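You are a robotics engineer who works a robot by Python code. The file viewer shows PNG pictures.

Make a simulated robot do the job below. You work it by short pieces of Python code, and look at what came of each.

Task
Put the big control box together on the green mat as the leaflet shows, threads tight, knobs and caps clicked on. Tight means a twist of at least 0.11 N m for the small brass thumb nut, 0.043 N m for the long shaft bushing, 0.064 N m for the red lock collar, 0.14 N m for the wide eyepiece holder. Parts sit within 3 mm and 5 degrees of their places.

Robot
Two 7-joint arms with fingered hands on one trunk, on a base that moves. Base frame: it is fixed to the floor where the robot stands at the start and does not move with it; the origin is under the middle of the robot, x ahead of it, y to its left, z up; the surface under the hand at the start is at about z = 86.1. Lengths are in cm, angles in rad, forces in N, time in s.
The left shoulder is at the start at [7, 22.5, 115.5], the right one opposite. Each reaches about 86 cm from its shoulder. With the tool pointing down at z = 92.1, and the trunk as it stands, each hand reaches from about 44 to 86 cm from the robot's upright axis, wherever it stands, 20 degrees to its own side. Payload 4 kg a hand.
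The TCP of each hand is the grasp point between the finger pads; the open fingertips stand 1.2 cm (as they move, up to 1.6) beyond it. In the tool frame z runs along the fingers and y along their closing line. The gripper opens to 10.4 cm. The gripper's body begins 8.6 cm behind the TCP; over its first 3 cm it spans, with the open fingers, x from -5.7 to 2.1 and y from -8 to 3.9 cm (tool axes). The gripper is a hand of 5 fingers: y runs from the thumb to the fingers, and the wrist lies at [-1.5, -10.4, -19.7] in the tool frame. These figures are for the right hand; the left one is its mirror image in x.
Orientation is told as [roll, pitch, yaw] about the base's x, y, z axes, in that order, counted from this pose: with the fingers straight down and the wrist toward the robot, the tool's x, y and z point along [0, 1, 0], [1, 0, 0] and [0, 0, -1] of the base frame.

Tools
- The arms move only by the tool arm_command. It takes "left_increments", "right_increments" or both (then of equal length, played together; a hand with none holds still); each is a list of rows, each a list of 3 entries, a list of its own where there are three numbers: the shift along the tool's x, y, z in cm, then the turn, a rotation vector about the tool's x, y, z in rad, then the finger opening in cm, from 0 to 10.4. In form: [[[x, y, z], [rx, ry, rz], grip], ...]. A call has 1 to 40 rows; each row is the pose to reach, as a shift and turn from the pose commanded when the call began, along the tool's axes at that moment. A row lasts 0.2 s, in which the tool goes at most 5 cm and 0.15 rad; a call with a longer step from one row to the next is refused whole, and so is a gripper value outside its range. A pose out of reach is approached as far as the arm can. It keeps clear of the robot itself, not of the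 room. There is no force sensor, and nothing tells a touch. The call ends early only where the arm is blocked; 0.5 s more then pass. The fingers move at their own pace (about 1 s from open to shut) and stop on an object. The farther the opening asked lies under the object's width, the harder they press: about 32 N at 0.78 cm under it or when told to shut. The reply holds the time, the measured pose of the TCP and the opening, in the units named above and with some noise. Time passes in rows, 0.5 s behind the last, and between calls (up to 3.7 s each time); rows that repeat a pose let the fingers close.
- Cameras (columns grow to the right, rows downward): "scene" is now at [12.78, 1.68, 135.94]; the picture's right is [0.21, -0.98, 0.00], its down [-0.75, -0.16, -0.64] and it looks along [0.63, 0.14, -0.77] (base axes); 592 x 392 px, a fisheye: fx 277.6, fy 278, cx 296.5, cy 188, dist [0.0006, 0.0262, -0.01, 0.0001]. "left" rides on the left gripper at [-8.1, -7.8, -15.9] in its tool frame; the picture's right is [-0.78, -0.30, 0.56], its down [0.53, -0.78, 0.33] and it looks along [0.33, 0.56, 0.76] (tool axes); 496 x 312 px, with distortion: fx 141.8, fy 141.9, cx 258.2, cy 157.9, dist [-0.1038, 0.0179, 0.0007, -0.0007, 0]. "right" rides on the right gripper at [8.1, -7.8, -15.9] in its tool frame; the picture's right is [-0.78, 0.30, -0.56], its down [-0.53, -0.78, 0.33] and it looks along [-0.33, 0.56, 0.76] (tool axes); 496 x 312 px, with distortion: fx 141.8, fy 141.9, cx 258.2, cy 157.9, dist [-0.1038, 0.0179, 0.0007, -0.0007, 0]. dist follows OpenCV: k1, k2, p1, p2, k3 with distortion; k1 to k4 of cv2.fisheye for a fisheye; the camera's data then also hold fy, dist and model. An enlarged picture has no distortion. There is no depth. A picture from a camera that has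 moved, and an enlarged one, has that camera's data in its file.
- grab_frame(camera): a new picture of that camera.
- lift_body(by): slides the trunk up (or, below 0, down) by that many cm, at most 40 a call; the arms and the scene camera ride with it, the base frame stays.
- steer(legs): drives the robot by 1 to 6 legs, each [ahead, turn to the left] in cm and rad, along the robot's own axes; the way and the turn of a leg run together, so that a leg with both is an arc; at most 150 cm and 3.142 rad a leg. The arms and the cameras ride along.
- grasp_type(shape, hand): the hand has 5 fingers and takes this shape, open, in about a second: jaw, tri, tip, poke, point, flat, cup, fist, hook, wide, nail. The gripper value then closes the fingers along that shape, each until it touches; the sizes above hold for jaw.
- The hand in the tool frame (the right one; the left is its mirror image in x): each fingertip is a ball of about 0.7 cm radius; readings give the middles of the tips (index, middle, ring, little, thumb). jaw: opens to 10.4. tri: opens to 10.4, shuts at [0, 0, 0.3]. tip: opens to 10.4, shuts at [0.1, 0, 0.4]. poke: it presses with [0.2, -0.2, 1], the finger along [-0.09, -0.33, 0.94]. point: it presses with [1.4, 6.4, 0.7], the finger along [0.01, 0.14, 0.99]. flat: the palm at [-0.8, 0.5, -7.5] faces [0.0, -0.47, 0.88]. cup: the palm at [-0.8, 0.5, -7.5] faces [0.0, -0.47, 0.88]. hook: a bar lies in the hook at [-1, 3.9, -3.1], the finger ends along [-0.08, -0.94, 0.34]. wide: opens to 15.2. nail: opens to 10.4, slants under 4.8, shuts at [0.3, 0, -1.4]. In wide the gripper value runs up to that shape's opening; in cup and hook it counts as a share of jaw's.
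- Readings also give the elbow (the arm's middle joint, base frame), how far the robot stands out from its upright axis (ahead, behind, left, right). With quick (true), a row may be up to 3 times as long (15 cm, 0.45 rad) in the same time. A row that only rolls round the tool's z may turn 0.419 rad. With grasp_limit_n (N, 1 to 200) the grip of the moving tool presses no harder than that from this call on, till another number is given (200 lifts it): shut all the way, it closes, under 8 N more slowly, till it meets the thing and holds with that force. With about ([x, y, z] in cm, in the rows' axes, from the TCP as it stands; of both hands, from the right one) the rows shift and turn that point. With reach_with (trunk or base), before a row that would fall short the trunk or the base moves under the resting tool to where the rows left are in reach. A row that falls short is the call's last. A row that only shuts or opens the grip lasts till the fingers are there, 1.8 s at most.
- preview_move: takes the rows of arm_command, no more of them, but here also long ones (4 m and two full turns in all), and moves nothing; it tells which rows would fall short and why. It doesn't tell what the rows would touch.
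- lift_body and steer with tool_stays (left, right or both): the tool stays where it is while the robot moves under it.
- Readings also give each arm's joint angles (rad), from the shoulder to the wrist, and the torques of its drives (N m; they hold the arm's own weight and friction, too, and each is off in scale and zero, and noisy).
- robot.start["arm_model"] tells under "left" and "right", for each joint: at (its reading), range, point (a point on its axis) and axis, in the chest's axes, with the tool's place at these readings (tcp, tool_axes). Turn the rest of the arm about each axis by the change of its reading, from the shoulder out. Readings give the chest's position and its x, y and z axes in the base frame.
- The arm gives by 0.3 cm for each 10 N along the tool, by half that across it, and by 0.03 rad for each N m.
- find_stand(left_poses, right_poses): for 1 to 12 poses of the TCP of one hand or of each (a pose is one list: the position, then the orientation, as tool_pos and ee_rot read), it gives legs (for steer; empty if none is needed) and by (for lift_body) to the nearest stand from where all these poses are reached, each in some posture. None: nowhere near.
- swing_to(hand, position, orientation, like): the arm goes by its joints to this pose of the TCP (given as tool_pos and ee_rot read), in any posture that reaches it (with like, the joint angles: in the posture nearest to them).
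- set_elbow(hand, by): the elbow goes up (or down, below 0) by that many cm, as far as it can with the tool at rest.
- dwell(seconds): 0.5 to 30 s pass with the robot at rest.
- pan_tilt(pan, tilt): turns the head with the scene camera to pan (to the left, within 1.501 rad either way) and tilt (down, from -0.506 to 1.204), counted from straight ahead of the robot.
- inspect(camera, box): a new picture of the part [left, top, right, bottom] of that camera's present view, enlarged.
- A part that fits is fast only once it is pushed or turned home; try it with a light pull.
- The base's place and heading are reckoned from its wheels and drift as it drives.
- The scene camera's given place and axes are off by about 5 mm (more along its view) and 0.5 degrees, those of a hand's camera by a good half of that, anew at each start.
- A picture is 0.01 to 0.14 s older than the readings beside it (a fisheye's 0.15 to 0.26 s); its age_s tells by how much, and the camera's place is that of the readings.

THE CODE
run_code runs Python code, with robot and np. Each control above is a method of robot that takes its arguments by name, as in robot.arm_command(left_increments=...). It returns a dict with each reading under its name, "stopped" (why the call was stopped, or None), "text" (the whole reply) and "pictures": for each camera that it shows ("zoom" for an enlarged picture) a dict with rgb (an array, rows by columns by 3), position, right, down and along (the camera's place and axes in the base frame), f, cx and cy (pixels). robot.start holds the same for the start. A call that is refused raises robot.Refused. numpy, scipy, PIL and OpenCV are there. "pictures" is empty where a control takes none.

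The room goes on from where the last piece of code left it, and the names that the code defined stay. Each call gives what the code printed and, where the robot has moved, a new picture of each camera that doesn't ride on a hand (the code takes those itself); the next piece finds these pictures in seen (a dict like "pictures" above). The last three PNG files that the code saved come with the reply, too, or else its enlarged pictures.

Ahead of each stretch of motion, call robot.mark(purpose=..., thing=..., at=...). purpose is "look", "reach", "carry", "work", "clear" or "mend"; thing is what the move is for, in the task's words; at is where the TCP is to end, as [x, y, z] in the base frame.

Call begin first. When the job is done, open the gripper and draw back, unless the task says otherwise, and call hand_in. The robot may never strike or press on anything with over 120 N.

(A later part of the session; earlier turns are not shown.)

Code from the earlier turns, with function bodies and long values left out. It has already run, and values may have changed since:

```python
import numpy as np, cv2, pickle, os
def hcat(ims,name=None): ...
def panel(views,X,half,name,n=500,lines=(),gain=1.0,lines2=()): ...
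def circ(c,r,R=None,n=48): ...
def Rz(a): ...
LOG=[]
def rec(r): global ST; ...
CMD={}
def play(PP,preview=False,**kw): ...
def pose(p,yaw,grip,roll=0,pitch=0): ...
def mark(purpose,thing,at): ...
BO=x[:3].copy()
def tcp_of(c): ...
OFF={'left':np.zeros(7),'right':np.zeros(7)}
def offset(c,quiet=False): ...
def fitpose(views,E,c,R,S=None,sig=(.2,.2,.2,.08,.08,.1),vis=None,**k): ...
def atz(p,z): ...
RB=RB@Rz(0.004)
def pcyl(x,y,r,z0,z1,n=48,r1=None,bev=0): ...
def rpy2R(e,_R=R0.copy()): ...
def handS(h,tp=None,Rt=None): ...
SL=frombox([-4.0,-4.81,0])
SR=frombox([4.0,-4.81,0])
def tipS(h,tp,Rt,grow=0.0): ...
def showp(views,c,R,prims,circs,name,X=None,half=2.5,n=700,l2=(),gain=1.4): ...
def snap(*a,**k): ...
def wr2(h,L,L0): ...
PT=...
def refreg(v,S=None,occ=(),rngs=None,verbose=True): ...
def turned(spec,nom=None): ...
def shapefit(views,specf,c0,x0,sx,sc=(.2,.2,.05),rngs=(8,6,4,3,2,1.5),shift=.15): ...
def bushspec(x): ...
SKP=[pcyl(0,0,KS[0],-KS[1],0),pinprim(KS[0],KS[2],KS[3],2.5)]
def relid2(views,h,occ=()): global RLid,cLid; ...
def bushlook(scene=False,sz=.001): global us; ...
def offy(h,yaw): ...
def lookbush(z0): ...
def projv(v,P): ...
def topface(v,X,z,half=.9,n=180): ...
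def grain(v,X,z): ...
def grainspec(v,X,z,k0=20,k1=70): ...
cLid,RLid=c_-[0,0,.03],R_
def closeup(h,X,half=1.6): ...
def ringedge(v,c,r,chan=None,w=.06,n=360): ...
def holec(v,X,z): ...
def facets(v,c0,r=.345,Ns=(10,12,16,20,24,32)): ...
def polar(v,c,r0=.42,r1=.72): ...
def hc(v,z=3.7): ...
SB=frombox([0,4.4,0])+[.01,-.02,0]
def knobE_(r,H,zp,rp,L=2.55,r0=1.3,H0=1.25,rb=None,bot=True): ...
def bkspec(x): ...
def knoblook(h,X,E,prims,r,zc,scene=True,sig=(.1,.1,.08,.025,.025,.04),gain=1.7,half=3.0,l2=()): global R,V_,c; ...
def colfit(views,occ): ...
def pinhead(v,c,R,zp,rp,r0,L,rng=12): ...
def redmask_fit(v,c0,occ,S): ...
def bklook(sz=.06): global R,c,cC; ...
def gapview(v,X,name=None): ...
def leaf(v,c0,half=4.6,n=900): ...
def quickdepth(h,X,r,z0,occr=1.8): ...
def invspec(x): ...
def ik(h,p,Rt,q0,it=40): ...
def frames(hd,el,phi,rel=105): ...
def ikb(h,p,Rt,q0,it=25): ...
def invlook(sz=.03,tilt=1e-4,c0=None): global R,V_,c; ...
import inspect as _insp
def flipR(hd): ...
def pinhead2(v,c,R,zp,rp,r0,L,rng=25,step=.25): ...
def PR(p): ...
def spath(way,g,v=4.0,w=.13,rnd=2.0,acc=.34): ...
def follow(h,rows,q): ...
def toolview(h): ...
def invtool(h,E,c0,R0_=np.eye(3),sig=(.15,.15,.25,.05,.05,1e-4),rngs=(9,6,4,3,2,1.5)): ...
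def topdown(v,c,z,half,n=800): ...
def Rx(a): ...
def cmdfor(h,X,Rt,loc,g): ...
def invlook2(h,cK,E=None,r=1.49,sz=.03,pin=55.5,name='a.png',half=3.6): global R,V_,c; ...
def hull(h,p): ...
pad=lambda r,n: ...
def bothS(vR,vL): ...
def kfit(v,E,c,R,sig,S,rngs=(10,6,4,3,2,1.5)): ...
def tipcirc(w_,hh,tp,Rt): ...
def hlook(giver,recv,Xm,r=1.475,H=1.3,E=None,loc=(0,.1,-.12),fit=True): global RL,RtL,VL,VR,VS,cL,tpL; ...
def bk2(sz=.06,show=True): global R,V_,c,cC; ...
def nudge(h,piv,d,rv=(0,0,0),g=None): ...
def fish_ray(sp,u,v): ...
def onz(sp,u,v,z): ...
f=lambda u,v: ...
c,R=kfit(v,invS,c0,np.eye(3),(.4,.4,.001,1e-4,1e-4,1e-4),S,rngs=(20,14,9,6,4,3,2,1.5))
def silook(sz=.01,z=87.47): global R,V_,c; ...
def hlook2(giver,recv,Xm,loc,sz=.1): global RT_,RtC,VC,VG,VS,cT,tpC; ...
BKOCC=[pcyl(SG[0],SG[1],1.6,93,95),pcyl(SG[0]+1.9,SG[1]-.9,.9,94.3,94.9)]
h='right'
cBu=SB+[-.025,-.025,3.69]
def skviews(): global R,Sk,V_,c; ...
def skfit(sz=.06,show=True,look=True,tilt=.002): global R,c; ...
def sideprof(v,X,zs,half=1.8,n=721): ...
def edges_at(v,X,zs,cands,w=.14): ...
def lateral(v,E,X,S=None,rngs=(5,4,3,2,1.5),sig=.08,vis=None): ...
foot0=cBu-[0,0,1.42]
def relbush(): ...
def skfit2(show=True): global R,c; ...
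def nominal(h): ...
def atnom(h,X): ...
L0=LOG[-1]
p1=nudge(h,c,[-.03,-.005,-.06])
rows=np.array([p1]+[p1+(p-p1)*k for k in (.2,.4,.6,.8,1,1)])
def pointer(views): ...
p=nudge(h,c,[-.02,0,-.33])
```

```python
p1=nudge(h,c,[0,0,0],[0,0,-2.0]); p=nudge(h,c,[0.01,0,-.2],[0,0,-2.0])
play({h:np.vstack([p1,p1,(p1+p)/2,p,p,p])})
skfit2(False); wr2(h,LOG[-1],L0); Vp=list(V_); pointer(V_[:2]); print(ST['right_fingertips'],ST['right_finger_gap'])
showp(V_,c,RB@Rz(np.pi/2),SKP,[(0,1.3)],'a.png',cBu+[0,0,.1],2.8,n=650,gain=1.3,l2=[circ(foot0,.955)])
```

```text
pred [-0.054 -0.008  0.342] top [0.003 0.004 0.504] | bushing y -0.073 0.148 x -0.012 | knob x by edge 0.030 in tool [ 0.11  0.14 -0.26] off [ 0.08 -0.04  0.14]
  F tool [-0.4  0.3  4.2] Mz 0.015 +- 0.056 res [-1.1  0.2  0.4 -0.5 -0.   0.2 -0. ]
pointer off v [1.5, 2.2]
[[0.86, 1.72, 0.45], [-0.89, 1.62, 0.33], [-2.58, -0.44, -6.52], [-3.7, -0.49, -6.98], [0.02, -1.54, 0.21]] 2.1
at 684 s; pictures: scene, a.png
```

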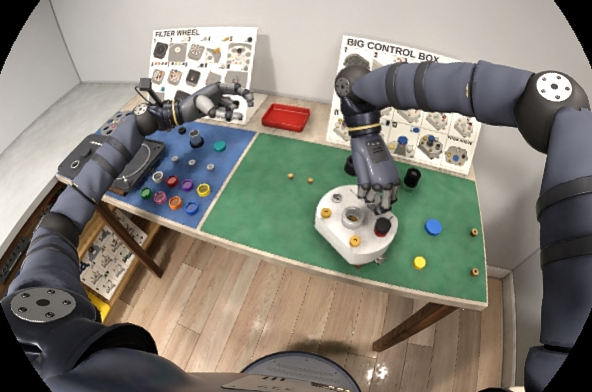

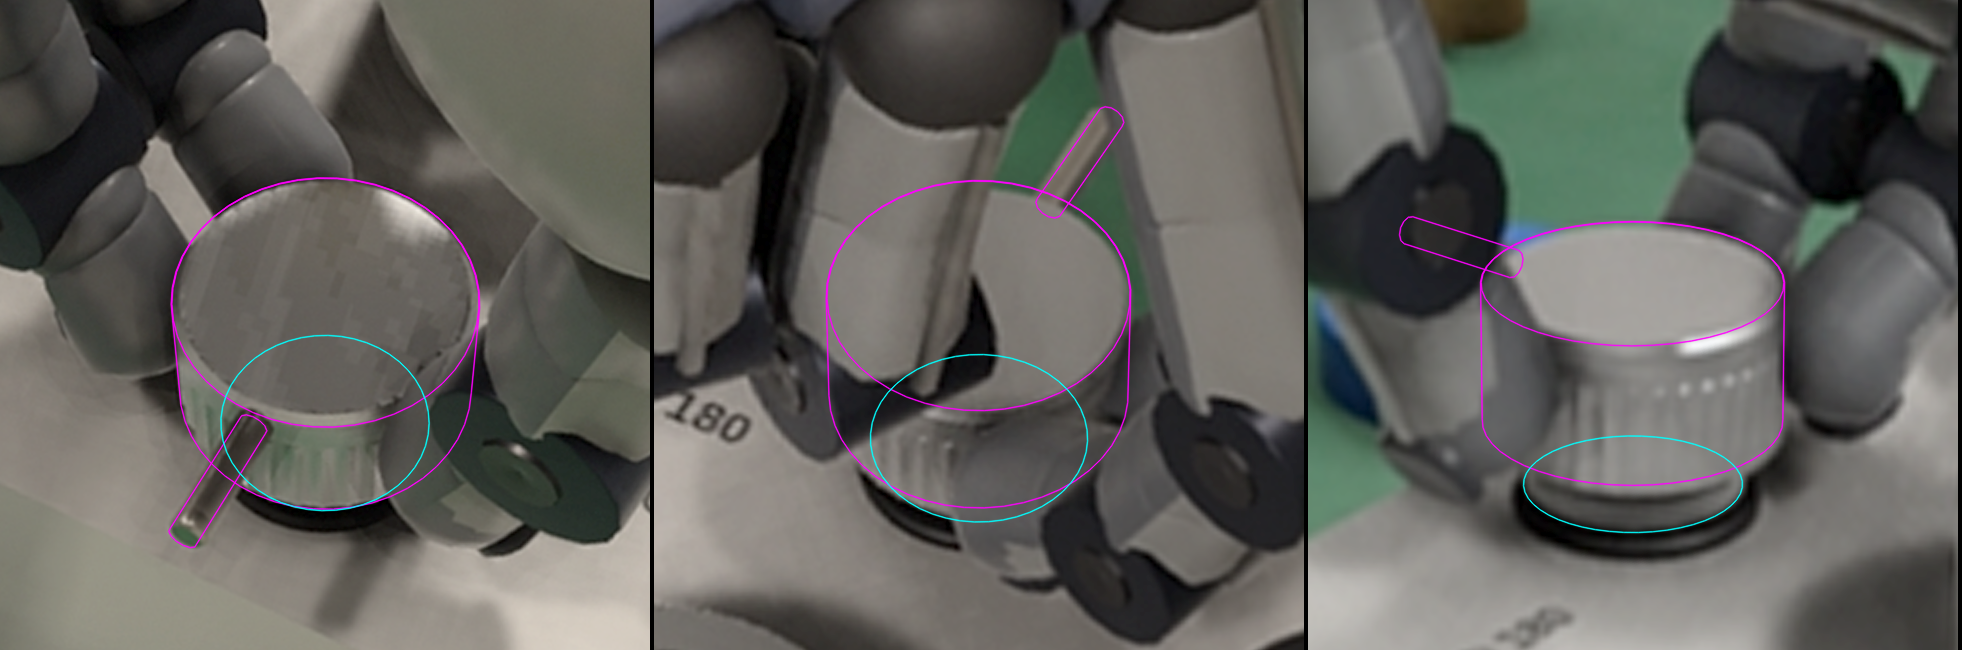

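```python
p=nudge(h,c,[0,0,.2]); play({h:np.array([(CMD[h]+p)/2,p,p,p])}); skfit2(False); wr2(h,LOG[-1],L0); Vn=list(V_); zn=c[2]
p=nudge(h,c,[0,0,.12]); play({h:np.array([p,p,p])}); skfit2(False); wr2(h,LOG[-1],L0); Vq=list(V_); pointer(V_[:2])
hcat([panel([w_],cBu+[0,0,-.3],2.1,'t.png',600,gain=1.3,lines=[circ(cBu+[0,0,.5],1.305)]) for w_ in (Vp[2],Vn[2],Vq[2])],'b.png'); print(ST['right_fingertips'],ST['right_finger_gap'])
```

```text
pred [-0.064 -0.012  0.39 ] top [-0.004  0.001  0.511] | bushing y -0.066 0.154 x -0.032 | knob x by edge 0.025 in tool [ 0.12  0.14 -0.22] off [ 0.07 -0.05 -0.01]
  F tool [0.1 0.4 1.9] Mz -0.066 +- 0.056 res [-0.9 -1.3  0.3 -0.5 -0.3  0.2  0.2]
pred [-0.064 -0.015  0.476] top [-0.021 -0.011  0.515] | bushing y -0.035 0.159 x -0.050 | knob x by edge -0.040 in tool [ 0.11  0.16 -0.14] off [ 0.07 -0.05 -0.04]
  F tool [ 0.2 -0.6  0.3] Mz 0.012 +- 0.056 res [-1.3 -0.5  0.8 -0.3 -0.3  0.2  0.2]
pointer off v [-1.2, 1.5]
[[0.86, 1.72, 0.45], [-0.89, 1.68, 0.39], [-2.61, -0.38, -6.62], [-3.7, -0.49, -6.98], [0.02, -1.54, 0.21]] 1.95
at 686 s; pictures: scene, t.png, b.png
```

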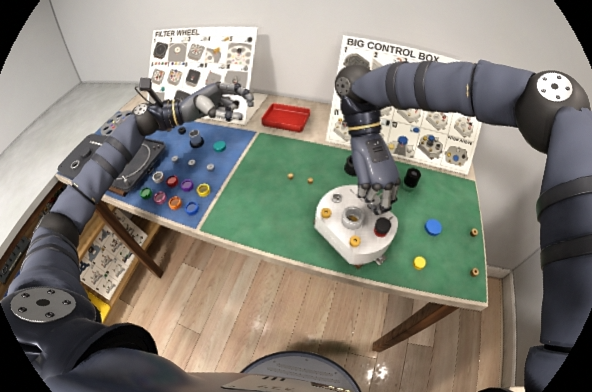

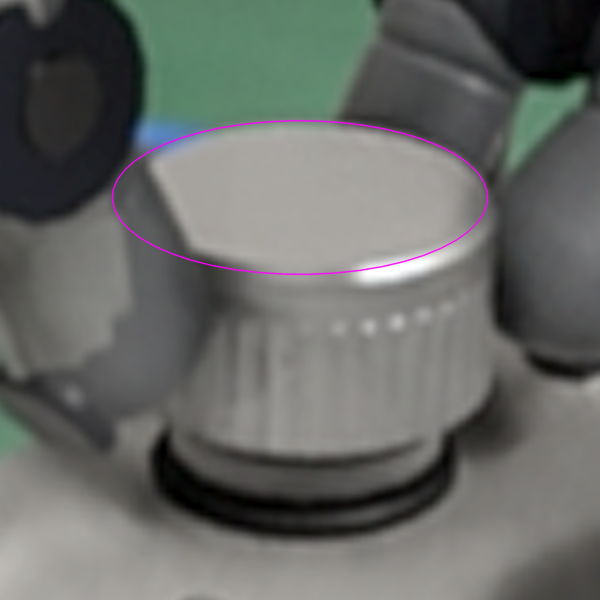

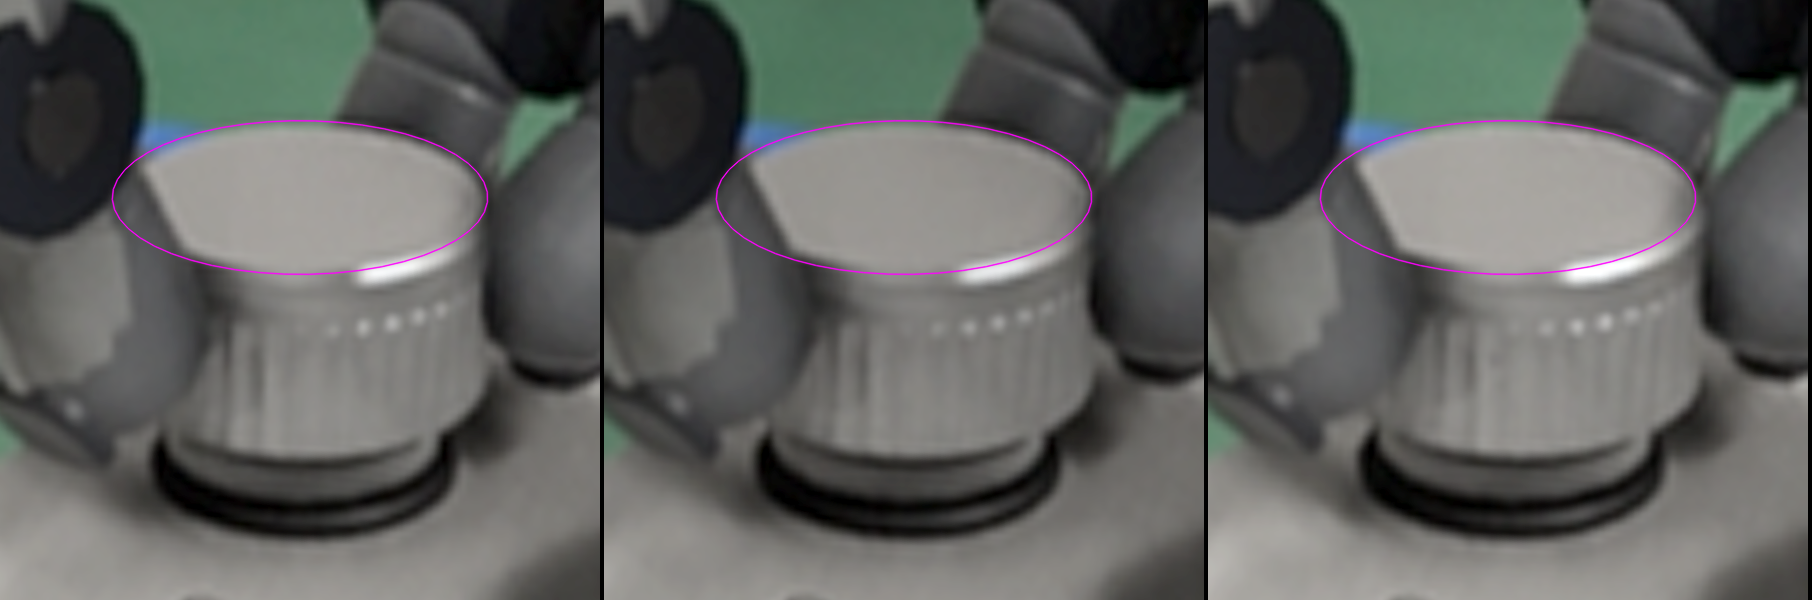

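```python
p=nudge(h,c,[0,0,.15]); play({h:np.array([p,p,p])}); skfit2(False); wr2(h,LOG[-1],L0); Vr=list(V_)
hcat([panel([w_],cBu+[0,0,-.3],2.1,'t.png',600,gain=1.3,lines=[circ(cBu+[0,0,.5],1.305)]) for w_ in (Vn[2],Vq[2],Vr[2])],'b.png'); print(ST['right_fingertips'],ST['right_finger_gap'])
```

```text
pred [-0.023 -0.016  0.584] top [0.018 0.003 0.555] | bushing y -0.007 0.173 x -0.007 | knob x by edge 0.040 in tool [ 0.1   0.15 -0.07] off [ 0.11 -0.05 -0.09]
  F tool [-0.  -0.4 -3.1] Mz 0.048 +- 0.056 res [-1.1 -1.  -0.2 -1.3  0.1  0.3 -0.1]
[[0.86, 1.72, 0.45], [-0.98, 1.72, 0.34], [-2.61, -0.38, -6.62], [-3.7, -0.49, -6.98], [0.01, -1.57, 0.34]] 1.99
at 687 s; pictures: scene, t.png, b.png
```

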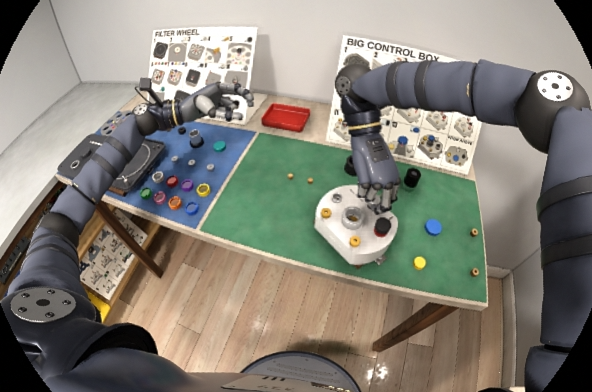

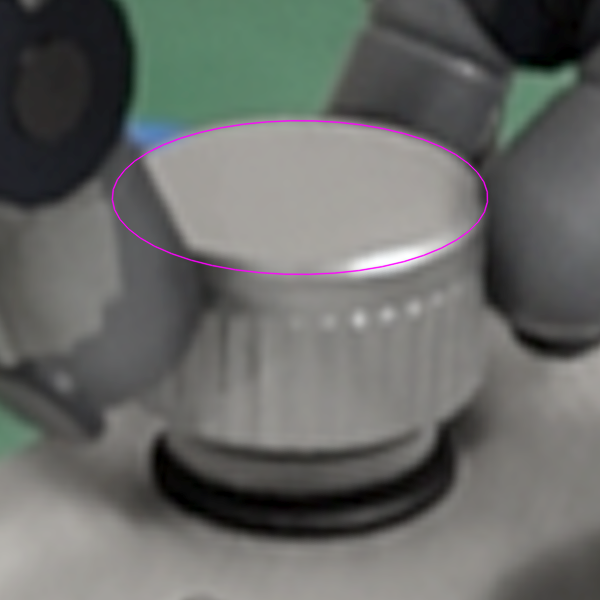

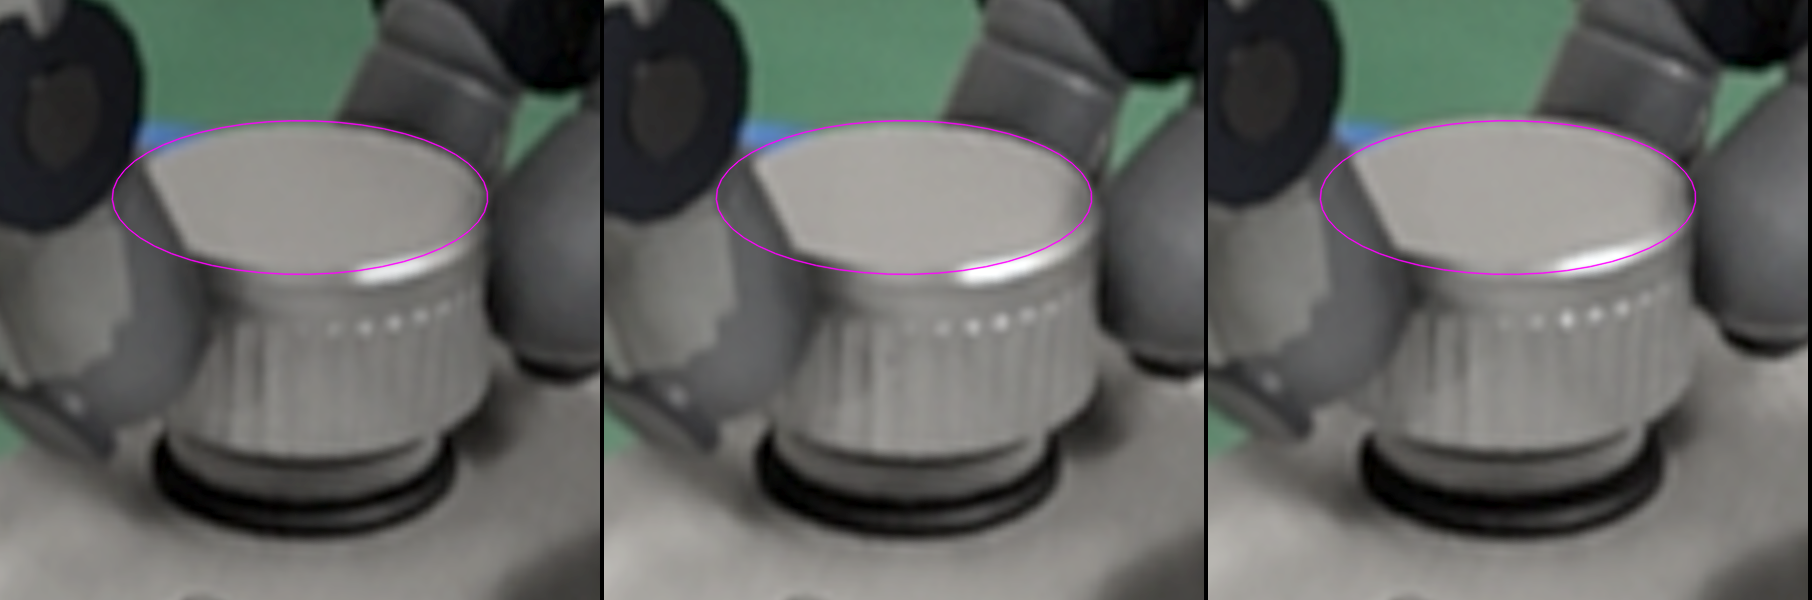

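```python
for r in LOG:
    if r['right_shape']=='nail' and r['time_s']<420: print(r['time_s'],r['right_tool_pos'],np.round(np.degrees(r['right_ee_rot'])),r['right_finger_gap'],r['right_fingertips'][0],r['right_fingertips'][4])
print(PT); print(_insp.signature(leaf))
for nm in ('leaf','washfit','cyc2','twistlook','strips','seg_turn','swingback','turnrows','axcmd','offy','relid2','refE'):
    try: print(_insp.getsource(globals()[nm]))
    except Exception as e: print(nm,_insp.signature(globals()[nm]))
```

```text
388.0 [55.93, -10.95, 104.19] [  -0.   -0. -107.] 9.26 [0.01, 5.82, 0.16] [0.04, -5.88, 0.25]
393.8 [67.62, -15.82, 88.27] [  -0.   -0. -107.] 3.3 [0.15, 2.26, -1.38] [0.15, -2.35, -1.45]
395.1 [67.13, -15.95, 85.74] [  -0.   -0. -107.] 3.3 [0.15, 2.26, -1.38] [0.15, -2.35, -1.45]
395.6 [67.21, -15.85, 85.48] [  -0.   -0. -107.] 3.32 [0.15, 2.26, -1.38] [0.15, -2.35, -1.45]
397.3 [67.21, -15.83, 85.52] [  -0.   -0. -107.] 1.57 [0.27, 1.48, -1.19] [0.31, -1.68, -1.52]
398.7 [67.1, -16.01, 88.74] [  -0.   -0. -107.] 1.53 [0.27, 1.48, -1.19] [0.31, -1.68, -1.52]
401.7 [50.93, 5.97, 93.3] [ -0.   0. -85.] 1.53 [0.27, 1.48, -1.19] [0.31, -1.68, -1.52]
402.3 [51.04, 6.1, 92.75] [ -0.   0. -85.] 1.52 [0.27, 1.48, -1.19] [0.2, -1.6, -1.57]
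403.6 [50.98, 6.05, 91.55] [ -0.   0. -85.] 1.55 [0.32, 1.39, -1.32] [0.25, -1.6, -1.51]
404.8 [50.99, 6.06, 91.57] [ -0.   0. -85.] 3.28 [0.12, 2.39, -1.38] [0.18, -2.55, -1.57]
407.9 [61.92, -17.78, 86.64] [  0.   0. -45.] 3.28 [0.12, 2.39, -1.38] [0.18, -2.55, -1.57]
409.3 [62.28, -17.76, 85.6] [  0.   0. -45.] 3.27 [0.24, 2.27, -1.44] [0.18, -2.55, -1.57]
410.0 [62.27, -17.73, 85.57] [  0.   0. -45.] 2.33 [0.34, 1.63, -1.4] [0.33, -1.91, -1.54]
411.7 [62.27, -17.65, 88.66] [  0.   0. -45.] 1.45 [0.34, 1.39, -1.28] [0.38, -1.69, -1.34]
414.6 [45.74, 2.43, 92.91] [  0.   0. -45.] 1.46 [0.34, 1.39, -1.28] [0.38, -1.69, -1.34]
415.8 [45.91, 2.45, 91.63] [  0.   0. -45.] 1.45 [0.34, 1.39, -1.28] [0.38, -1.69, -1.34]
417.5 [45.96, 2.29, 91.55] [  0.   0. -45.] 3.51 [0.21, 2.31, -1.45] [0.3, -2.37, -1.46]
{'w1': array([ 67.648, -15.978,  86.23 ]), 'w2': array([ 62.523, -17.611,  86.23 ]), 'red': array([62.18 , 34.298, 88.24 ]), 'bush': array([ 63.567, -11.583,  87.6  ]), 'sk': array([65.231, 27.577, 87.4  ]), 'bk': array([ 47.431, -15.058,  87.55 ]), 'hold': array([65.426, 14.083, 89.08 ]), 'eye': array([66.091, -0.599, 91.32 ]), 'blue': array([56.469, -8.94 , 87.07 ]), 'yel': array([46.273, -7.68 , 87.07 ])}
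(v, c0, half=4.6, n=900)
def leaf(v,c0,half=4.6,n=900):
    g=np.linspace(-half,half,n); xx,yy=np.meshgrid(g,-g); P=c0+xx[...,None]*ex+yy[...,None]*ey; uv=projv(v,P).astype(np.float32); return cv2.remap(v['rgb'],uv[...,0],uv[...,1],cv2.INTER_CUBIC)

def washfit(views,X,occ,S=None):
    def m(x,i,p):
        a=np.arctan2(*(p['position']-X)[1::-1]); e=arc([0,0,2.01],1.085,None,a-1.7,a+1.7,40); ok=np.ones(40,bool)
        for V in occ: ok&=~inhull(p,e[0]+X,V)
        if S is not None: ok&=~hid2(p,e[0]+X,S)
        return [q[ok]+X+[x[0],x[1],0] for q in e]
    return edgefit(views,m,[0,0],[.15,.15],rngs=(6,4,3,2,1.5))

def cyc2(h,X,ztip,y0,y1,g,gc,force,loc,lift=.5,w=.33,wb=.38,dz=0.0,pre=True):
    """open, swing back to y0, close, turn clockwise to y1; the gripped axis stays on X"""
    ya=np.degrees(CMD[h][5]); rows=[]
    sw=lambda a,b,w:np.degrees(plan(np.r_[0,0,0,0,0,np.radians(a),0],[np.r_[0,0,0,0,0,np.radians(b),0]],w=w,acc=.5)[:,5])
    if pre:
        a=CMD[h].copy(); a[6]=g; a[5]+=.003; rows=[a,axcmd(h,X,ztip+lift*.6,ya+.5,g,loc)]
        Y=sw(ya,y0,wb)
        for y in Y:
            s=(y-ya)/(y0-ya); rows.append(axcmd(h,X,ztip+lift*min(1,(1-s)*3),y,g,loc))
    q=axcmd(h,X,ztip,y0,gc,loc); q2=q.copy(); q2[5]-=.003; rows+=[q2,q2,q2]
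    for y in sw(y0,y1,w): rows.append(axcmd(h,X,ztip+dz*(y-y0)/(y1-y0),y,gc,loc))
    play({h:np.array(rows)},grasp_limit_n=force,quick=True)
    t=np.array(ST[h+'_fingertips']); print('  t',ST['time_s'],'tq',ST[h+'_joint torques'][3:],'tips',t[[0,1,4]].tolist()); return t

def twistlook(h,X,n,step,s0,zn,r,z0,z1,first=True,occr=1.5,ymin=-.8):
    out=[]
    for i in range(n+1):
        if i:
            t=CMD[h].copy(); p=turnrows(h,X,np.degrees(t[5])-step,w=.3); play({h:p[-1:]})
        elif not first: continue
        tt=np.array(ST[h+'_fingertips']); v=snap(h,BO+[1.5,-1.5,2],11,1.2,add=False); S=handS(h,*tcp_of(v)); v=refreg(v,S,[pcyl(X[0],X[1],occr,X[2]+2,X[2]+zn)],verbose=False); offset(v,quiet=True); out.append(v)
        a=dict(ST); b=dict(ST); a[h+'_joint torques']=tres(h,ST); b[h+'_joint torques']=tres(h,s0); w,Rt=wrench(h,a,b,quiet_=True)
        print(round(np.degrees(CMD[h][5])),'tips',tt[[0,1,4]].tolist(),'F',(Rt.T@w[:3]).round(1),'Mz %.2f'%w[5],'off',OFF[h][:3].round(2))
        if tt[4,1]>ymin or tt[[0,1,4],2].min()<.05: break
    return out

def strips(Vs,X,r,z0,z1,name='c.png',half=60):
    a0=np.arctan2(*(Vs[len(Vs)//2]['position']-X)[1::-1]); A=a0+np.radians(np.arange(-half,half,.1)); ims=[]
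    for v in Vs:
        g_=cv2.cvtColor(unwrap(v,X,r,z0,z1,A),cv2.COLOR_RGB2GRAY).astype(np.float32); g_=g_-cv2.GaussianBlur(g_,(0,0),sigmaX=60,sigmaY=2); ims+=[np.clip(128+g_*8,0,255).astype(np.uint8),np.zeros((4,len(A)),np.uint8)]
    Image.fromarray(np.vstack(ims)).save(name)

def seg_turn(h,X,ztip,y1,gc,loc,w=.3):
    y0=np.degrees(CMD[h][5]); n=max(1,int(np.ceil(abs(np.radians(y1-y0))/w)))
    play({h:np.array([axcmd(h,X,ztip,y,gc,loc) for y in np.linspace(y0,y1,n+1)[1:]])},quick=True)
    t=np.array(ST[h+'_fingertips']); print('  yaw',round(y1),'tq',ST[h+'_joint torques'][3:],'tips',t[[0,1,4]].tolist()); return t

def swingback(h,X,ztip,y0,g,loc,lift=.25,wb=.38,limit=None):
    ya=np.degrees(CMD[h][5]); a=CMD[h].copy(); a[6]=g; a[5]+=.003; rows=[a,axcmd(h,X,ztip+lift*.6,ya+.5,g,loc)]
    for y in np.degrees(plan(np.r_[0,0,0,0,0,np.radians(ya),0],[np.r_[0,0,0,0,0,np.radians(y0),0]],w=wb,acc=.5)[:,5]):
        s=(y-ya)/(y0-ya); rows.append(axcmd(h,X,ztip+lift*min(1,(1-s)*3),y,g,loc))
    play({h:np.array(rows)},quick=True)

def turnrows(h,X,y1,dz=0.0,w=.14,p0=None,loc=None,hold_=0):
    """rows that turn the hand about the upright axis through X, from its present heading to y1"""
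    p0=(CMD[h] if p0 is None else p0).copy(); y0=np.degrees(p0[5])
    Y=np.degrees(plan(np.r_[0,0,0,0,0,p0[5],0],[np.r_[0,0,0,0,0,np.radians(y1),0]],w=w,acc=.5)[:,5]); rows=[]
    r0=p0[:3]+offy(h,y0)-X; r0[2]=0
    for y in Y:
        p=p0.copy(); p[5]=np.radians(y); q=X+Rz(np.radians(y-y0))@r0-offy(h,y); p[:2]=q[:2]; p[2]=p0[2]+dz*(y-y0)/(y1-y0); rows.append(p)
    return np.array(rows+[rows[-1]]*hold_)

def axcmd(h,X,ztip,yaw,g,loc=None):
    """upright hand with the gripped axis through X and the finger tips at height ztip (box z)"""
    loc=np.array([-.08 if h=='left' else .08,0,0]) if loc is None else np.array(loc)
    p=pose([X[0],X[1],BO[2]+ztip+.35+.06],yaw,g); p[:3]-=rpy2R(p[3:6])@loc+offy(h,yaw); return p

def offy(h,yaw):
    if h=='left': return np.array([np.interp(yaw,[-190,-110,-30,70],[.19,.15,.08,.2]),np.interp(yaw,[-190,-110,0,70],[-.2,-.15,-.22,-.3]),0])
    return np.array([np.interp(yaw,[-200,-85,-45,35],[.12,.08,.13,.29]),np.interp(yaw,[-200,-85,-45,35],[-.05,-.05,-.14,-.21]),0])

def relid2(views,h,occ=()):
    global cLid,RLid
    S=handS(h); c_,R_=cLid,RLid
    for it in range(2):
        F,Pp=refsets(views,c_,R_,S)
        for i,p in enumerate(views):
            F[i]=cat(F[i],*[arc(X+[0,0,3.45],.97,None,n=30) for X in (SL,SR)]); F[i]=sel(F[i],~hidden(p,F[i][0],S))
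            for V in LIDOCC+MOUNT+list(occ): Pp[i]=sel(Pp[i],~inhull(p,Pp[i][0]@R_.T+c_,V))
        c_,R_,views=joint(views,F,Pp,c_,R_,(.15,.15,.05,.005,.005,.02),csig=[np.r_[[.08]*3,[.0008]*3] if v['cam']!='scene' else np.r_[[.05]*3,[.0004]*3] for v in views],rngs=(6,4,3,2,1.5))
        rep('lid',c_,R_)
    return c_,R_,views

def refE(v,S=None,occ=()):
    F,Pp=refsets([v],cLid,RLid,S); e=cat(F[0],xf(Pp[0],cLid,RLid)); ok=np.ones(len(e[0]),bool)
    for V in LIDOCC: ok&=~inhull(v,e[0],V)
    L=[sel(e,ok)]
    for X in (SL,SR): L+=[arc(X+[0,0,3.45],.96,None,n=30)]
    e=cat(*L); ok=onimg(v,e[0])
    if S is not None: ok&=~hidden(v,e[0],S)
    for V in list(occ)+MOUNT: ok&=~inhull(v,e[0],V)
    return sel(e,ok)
at 687 s; pictures: none, as the robot has not moved
```

```python
h='right'
p0=nudge(h,c,[0,0,-.15]); p1=p0.copy(); p1[6]=3.0
cY=np.array([46.35,-7.55,87.07]); OFF[h][:3]=[.1,-.15,0]
Ry=rpy2R([0,0,np.radians(-62)]); pY=cmdfor(h,cY,Ry,[0.03,.12,1.9],3.2)
rows=np.vstack([p0,p1,spath([PR(p1),PR(atz(p1,99)),PR(pose([47,-5,98],-80,0)),PR(atz(pY,92)),PR(pY)],3.2,v=3.0,w=.13,acc=.25,rnd=2.0),pY]); rows[:6,6]=np.minimum(rows[:6,6],3.0); rows[2:6,6]=3.0; rows[6:,6]=3.3; pY[6]=3.3
print(len(rows),[float(round(hull(h,p)[:,2].min(),1)) for p in rows[::2]]); pv=play({h:rows},preview=True); print(pv[:60])
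if pv.startswith('every'):
    mark('reach','yellow cap',pY[:3]); play({h:rows})
    SKOCC=[pcyl(SB[0],SB[1],1.45,92.5,94.4),pcyl(SB[0]+1.8,SB[1]-.85,.9,93.8,94.3)]
    vb=refreg(snap('scene',BO+[0,0,2],12,1.2,add=False),handS(h),BKOCC+SKOCC,verbose=False); vl=refreg(snap('left',BO+[0,0,2],12,1.2,add=False),np.vstack([handS(h),handS('left')]),BKOCC+SKOCC,verbose=False)
    c,R=fitpose([vb,vl],turned(([(-.04,1.305,1.4,4.9)],[])),cBu+[0,0,.5],np.eye(3),None,(.05,.05,.08,1e-5,1e-5,1e-5),None,rngs=(4,3,2,1.5)); print((c-cBu).round(2)); pointer([vb,vl])
    showp([vb,vl],c,RB@Rz(np.pi/2),SKP,[(0,1.3)],'b.png',c,4,n=700,gain=1.2)
    v=snap(h,cY,5,1.0,add=False); vs=snap('scene',cY,5,1.0,add=False)
    hcat([panel([w_],cY,4,'t.png',800,gain=1.0,lines=[circ(cY,1.29),circ(cY-[0,0,.97],1.29)]) for w_ in (v,vs)],'a.png')
```

```text
19 [93.0, 93.7, 96.6, 97.6, 97.3, 97.0, 95.9, 91.7, 88.5, 87.8]
every row is in reach
right fingertips at the last pose, as 
  fit: [('25/27', 0.22), ('23/27', 0.46)]
[-0.03  0.    0.49]
pointer off v [3.0, 2.0]
at 693 s; pictures: scene, b.png, t.png, a.png
```

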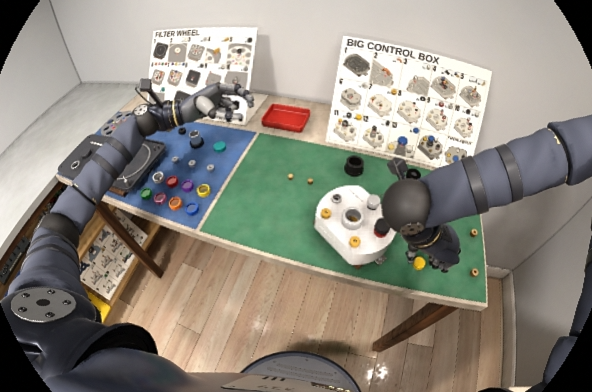

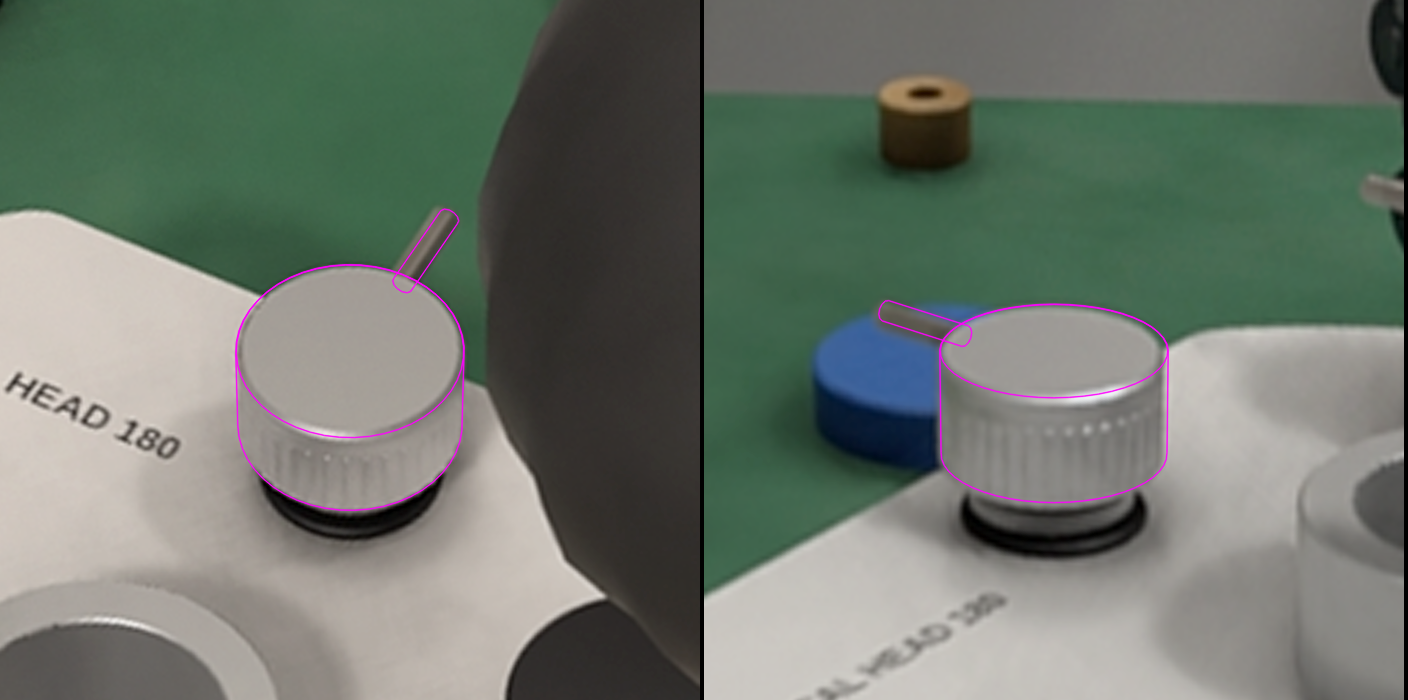

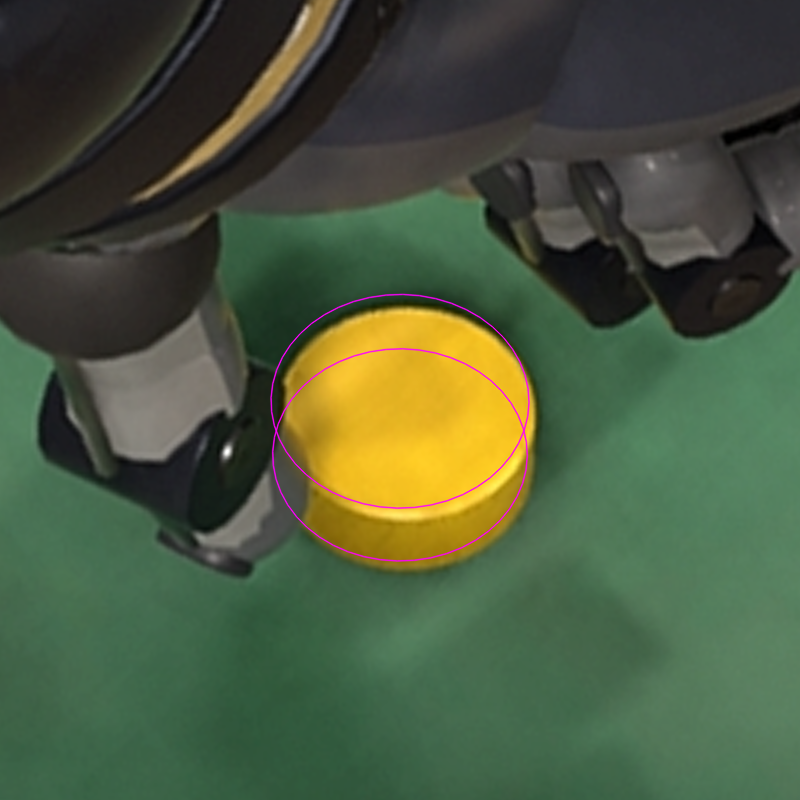

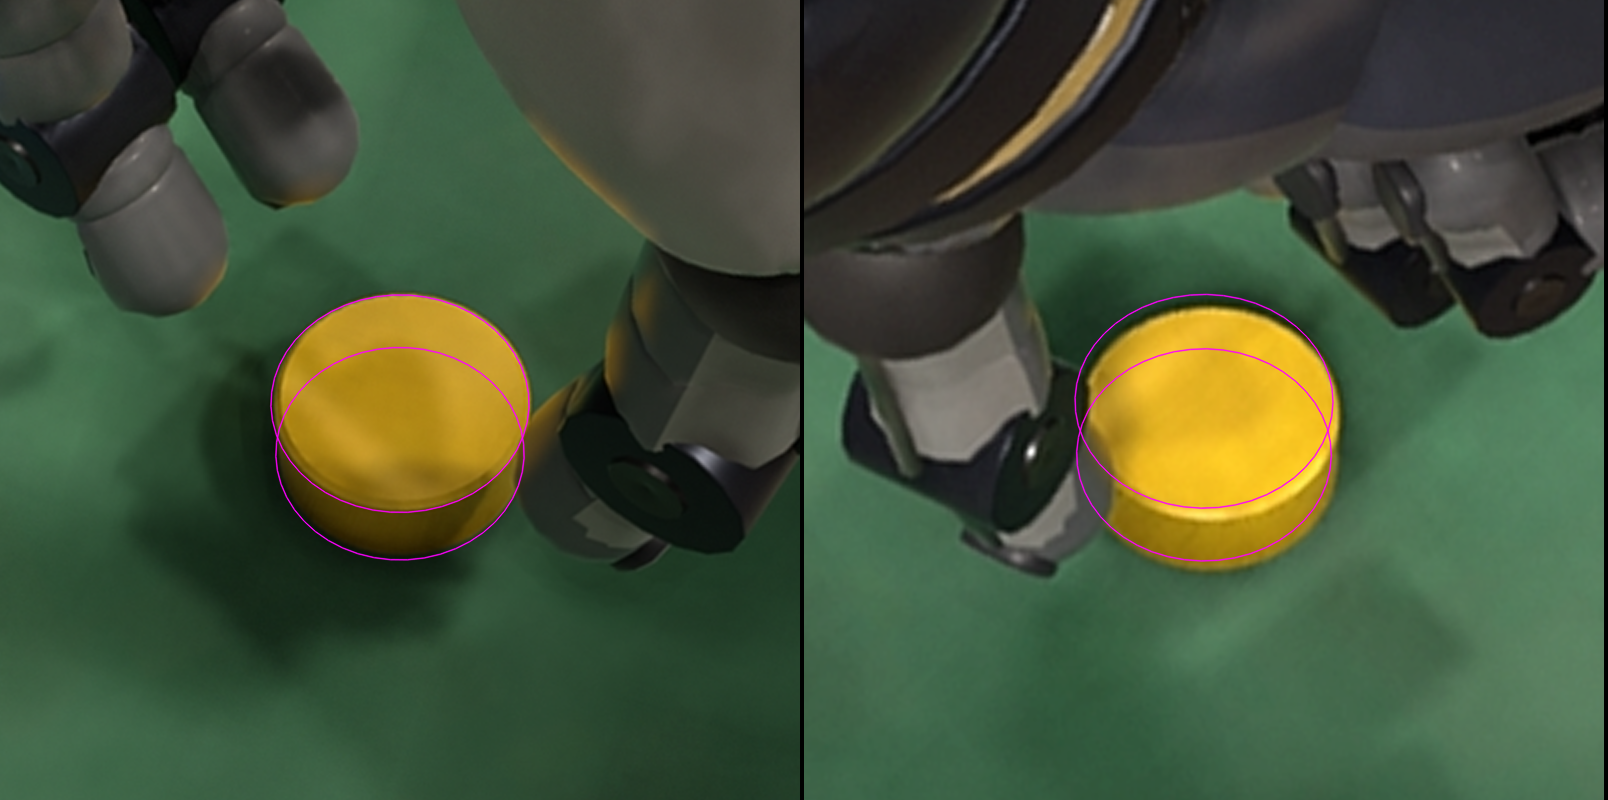

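```python
def yelspec(x): return ([(-.03,x[0],1.5,4.8),(x[1],x[0],-1.2,1.2)],[(x[0],x[1]+.1,-.1)])
c_,YX=shapefit([v,vs],yelspec,cY,[1.29,-.95],[.03,.1],sc=(.2,.2,.1)); tp,Rt=tcp_of(v); print('in tool',(Rt.T@(c_-tp)).round(2)); offset(v); cY=c_.copy()
yelE=turned(yelspec(YX)); YP=[pcyl(0,0,YX[0],YX[1],0)]
cPo=cLid+RLid@[-5.8,-.42,0]; print(cLid,cPo,SL,SR); cPo[2]=BO[2]+2.8
hcat([panel([w_],cPo,2.2,'t.png',700,gain=1.0,lines=[circ(cPo,1.05),circ(cPo-[0,0,.8],1.05)]) for w_ in (vb,vl)],'a.png')
```

```text
fit: [('52/57', 0.09), ('48/57', 0.07)]
[46.315 -7.578 87.067  1.286 -0.943 -0.098  0.012 -0.008]
in tool [-0.05  0.11  1.94]
right seen-cmd [ 0.142 -0.151  0.037] [0.012 0.011 0.126]  raw-cmd [ 0.142 -0.151  0.037] [0.012 0.011 0.126]
[47.518  7.943 90.139] [49.709 13.33  90.136] [44.891 13.678 90.118] [41.462  6.451 90.118]
at 693 s; pictures: t.png, a.png
```

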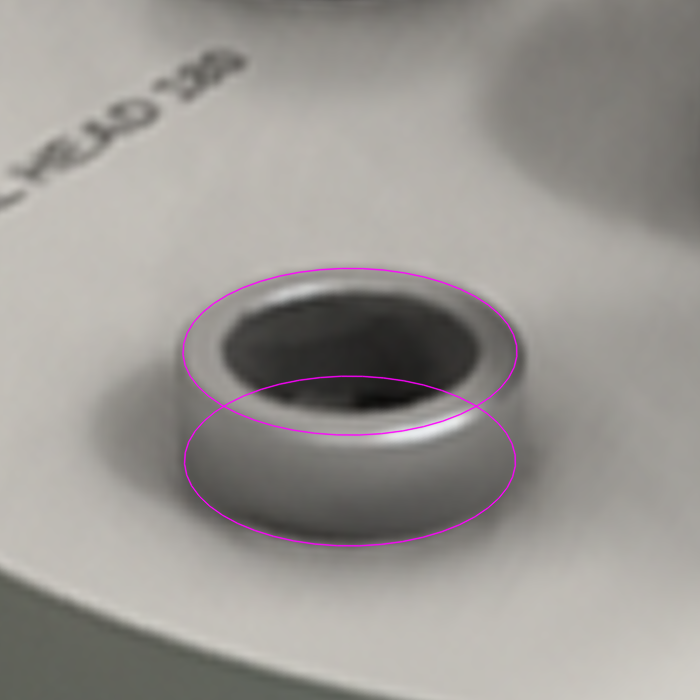

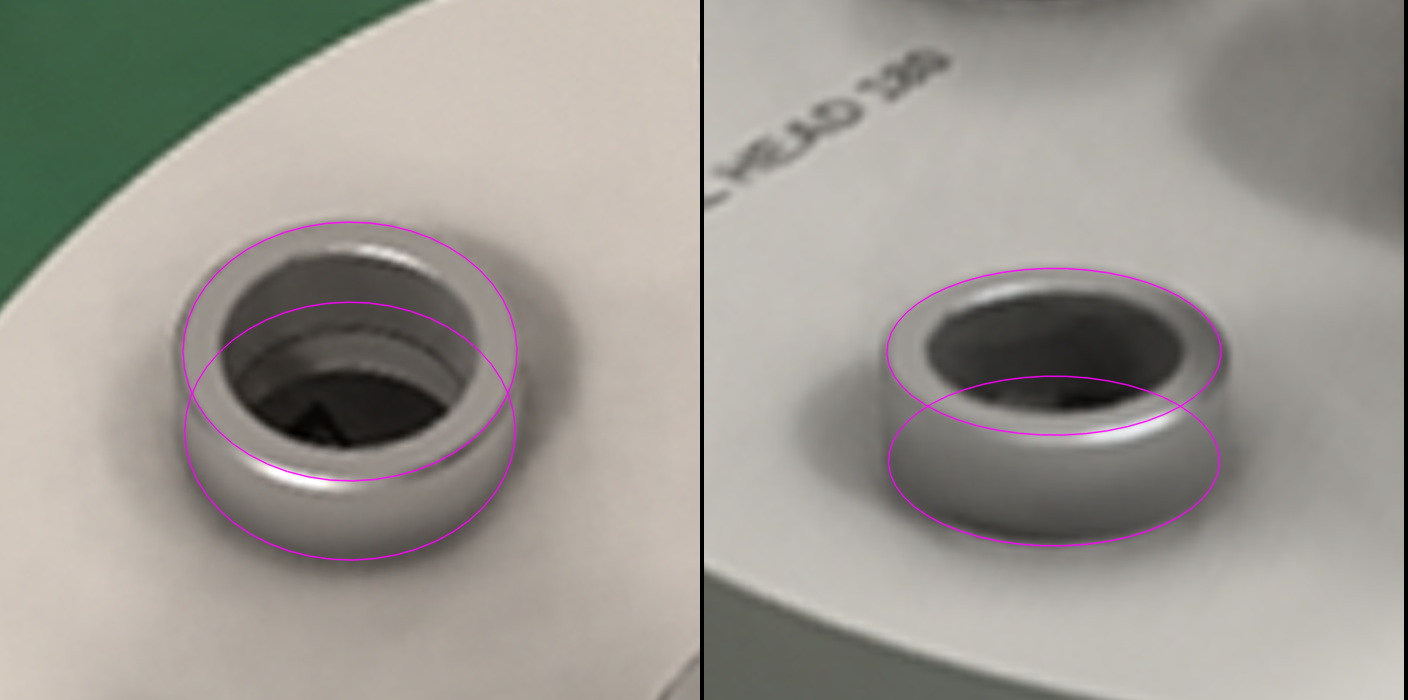

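```python
L0=LOG[-1]
p=CMD[h].copy(); p[:3]+=Ry@[-.08,-.03,1.62]; p[6]=3.0
rows=spath([PR(CMD[h]),PR(p)],3.0,v=.5); play({h:np.vstack([rows,p,p])})
def caplook(cc,E,r,H,sz=.02,half=3.6,scene=True,tilt=1e-4):
    global c,R,V_
    v=snap(h,cc,5,1.0,add=False); V_=[v]+([snap('scene',cc,5,1.0,add=False)] if scene else []); tp,Rt=tcp_of(v); S=tipS(h,tp,Rt,.15); offset(v,quiet=True)
    c,R=kfit(v,E,cc,np.eye(3),(.2,.2,sz,tilt,tilt,1e-4),S,rngs=(8,6,4,3,2,1.5)); print(c.round(2),'in tool',(Rt.T@(c-tp)).round(2),'lean',np.degrees(R[:2,2]).round(1),'off',OFF[h][:3].round(2))
    hcat([panel([w_],c,half,'t.png',800,gain=1.1,lines=[circ(c,r,R),circ(c-H*R[:,2],r,R)],lines2=tipcirc(w_,h,tp,Rt)) for w_ in V_],'a.png'); print(np.array(ST[h+'_fingertips'])[[0,1,4]].tolist(),ST[h+'_finger_gap'],ST[h+'_tool_pos'])
caplook(cY,yelE,1.286,.94); wr2(h,LOG[-1],L0)
```

```text
fit: [('51/53', 0.16)]
[46.43 -7.6  87.12] in tool [-0.06  0.17  0.33] lean [ 0. -0.] off [ 0.33 -0.1   0.1 ]
[[0.9, 2.15, 0.38], [-0.97, 2.24, 0.42], [0.02, -2.31, 0.31]] 3.11 [46.07, -7.29, 87.44]
  F tool [-0.8 -0.8 -0.3] Mz -0.022 +- 0.060 res [-0.3 -0.9  0.1 -1.4  0.5  0.1 -0.3]
at 694 s; pictures: scene, t.png, a.png
```

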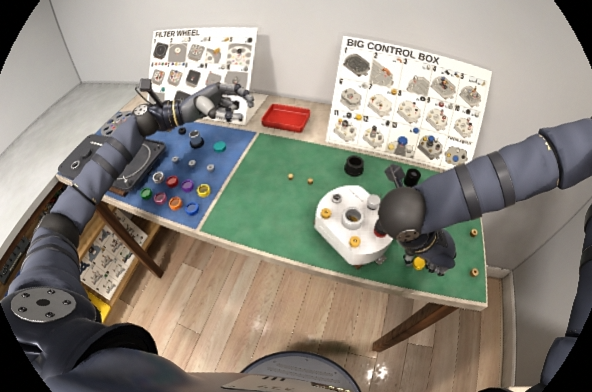

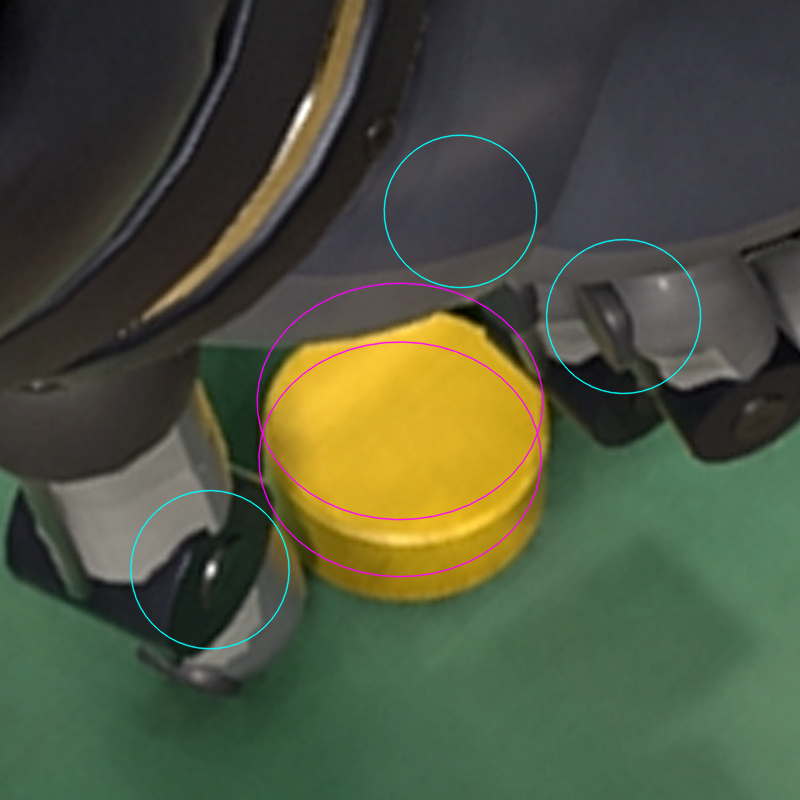

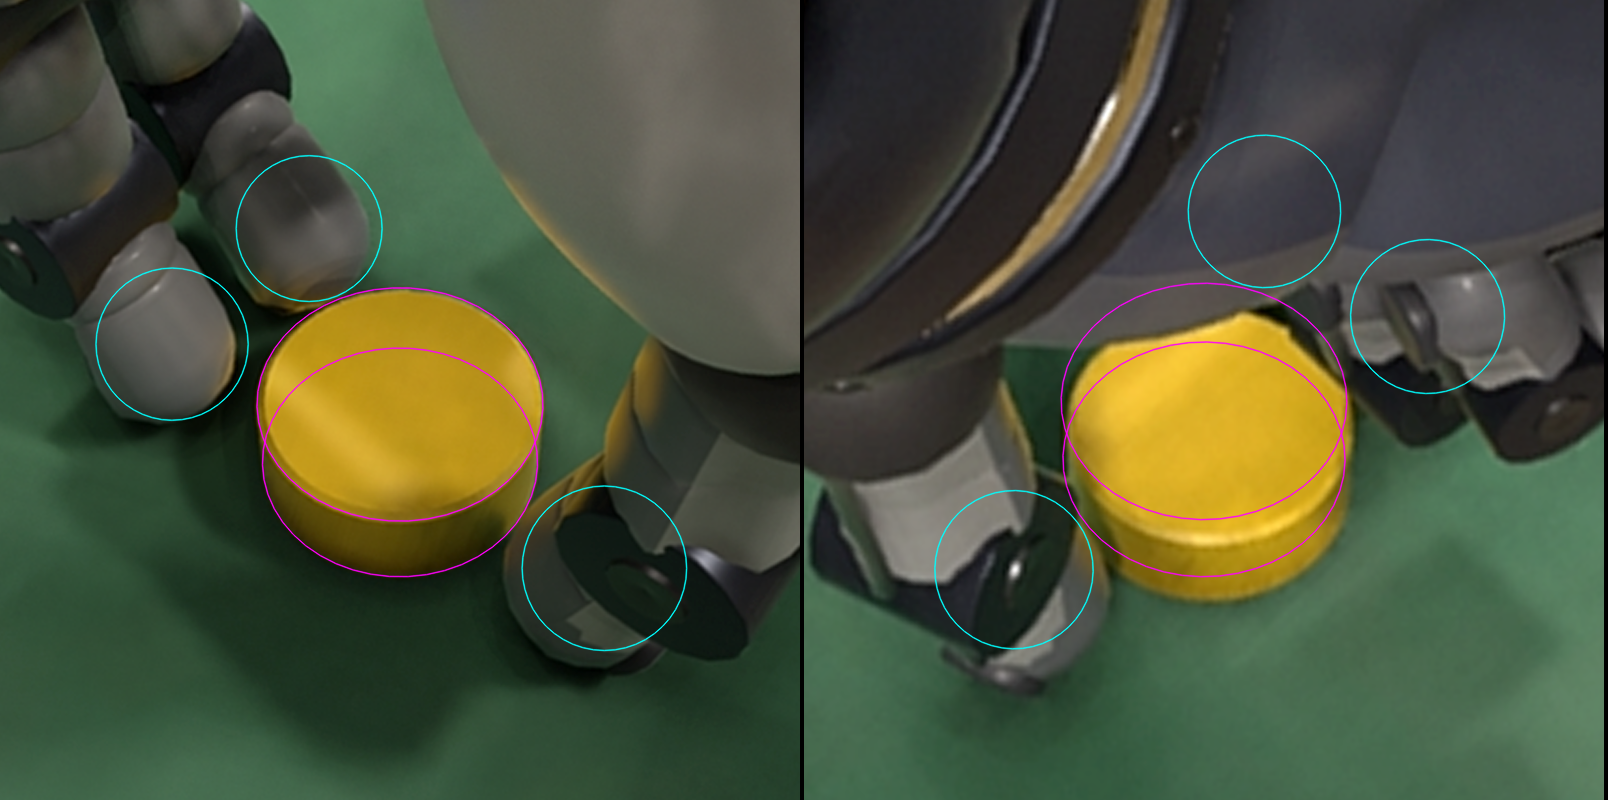

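```python
L1=LOG[-1]; p=CMD[h].copy(); p[:3]+=Ry@[-.04,0,.17]; play({h:np.array([p,p,p])}); caplook(np.r_[c[:2],87.12],yelE,1.286,.94,sz=.05); wr2(h,LOG[-1],L1)
```

```text
fit: [('44/44', 0.11)]
[46.35 -7.49 87.02] in tool [-0.02  0.21  0.35] lean [ 0. -0.] off [0.22 0.05 0.19]
[[0.94, 2.11, 0.36], [-0.97, 2.24, 0.42], [0.05, -2.17, 0.3]] 2.83 [46.04, -7.32, 87.35]
  F tool [-0.4  1.2  4. ] Mz -0.028 +- 0.060 res [-0.3 -0.   0.1  0.3 -0.1  0.1  0.1]
at 695 s; pictures: scene, t.png, a.png
```

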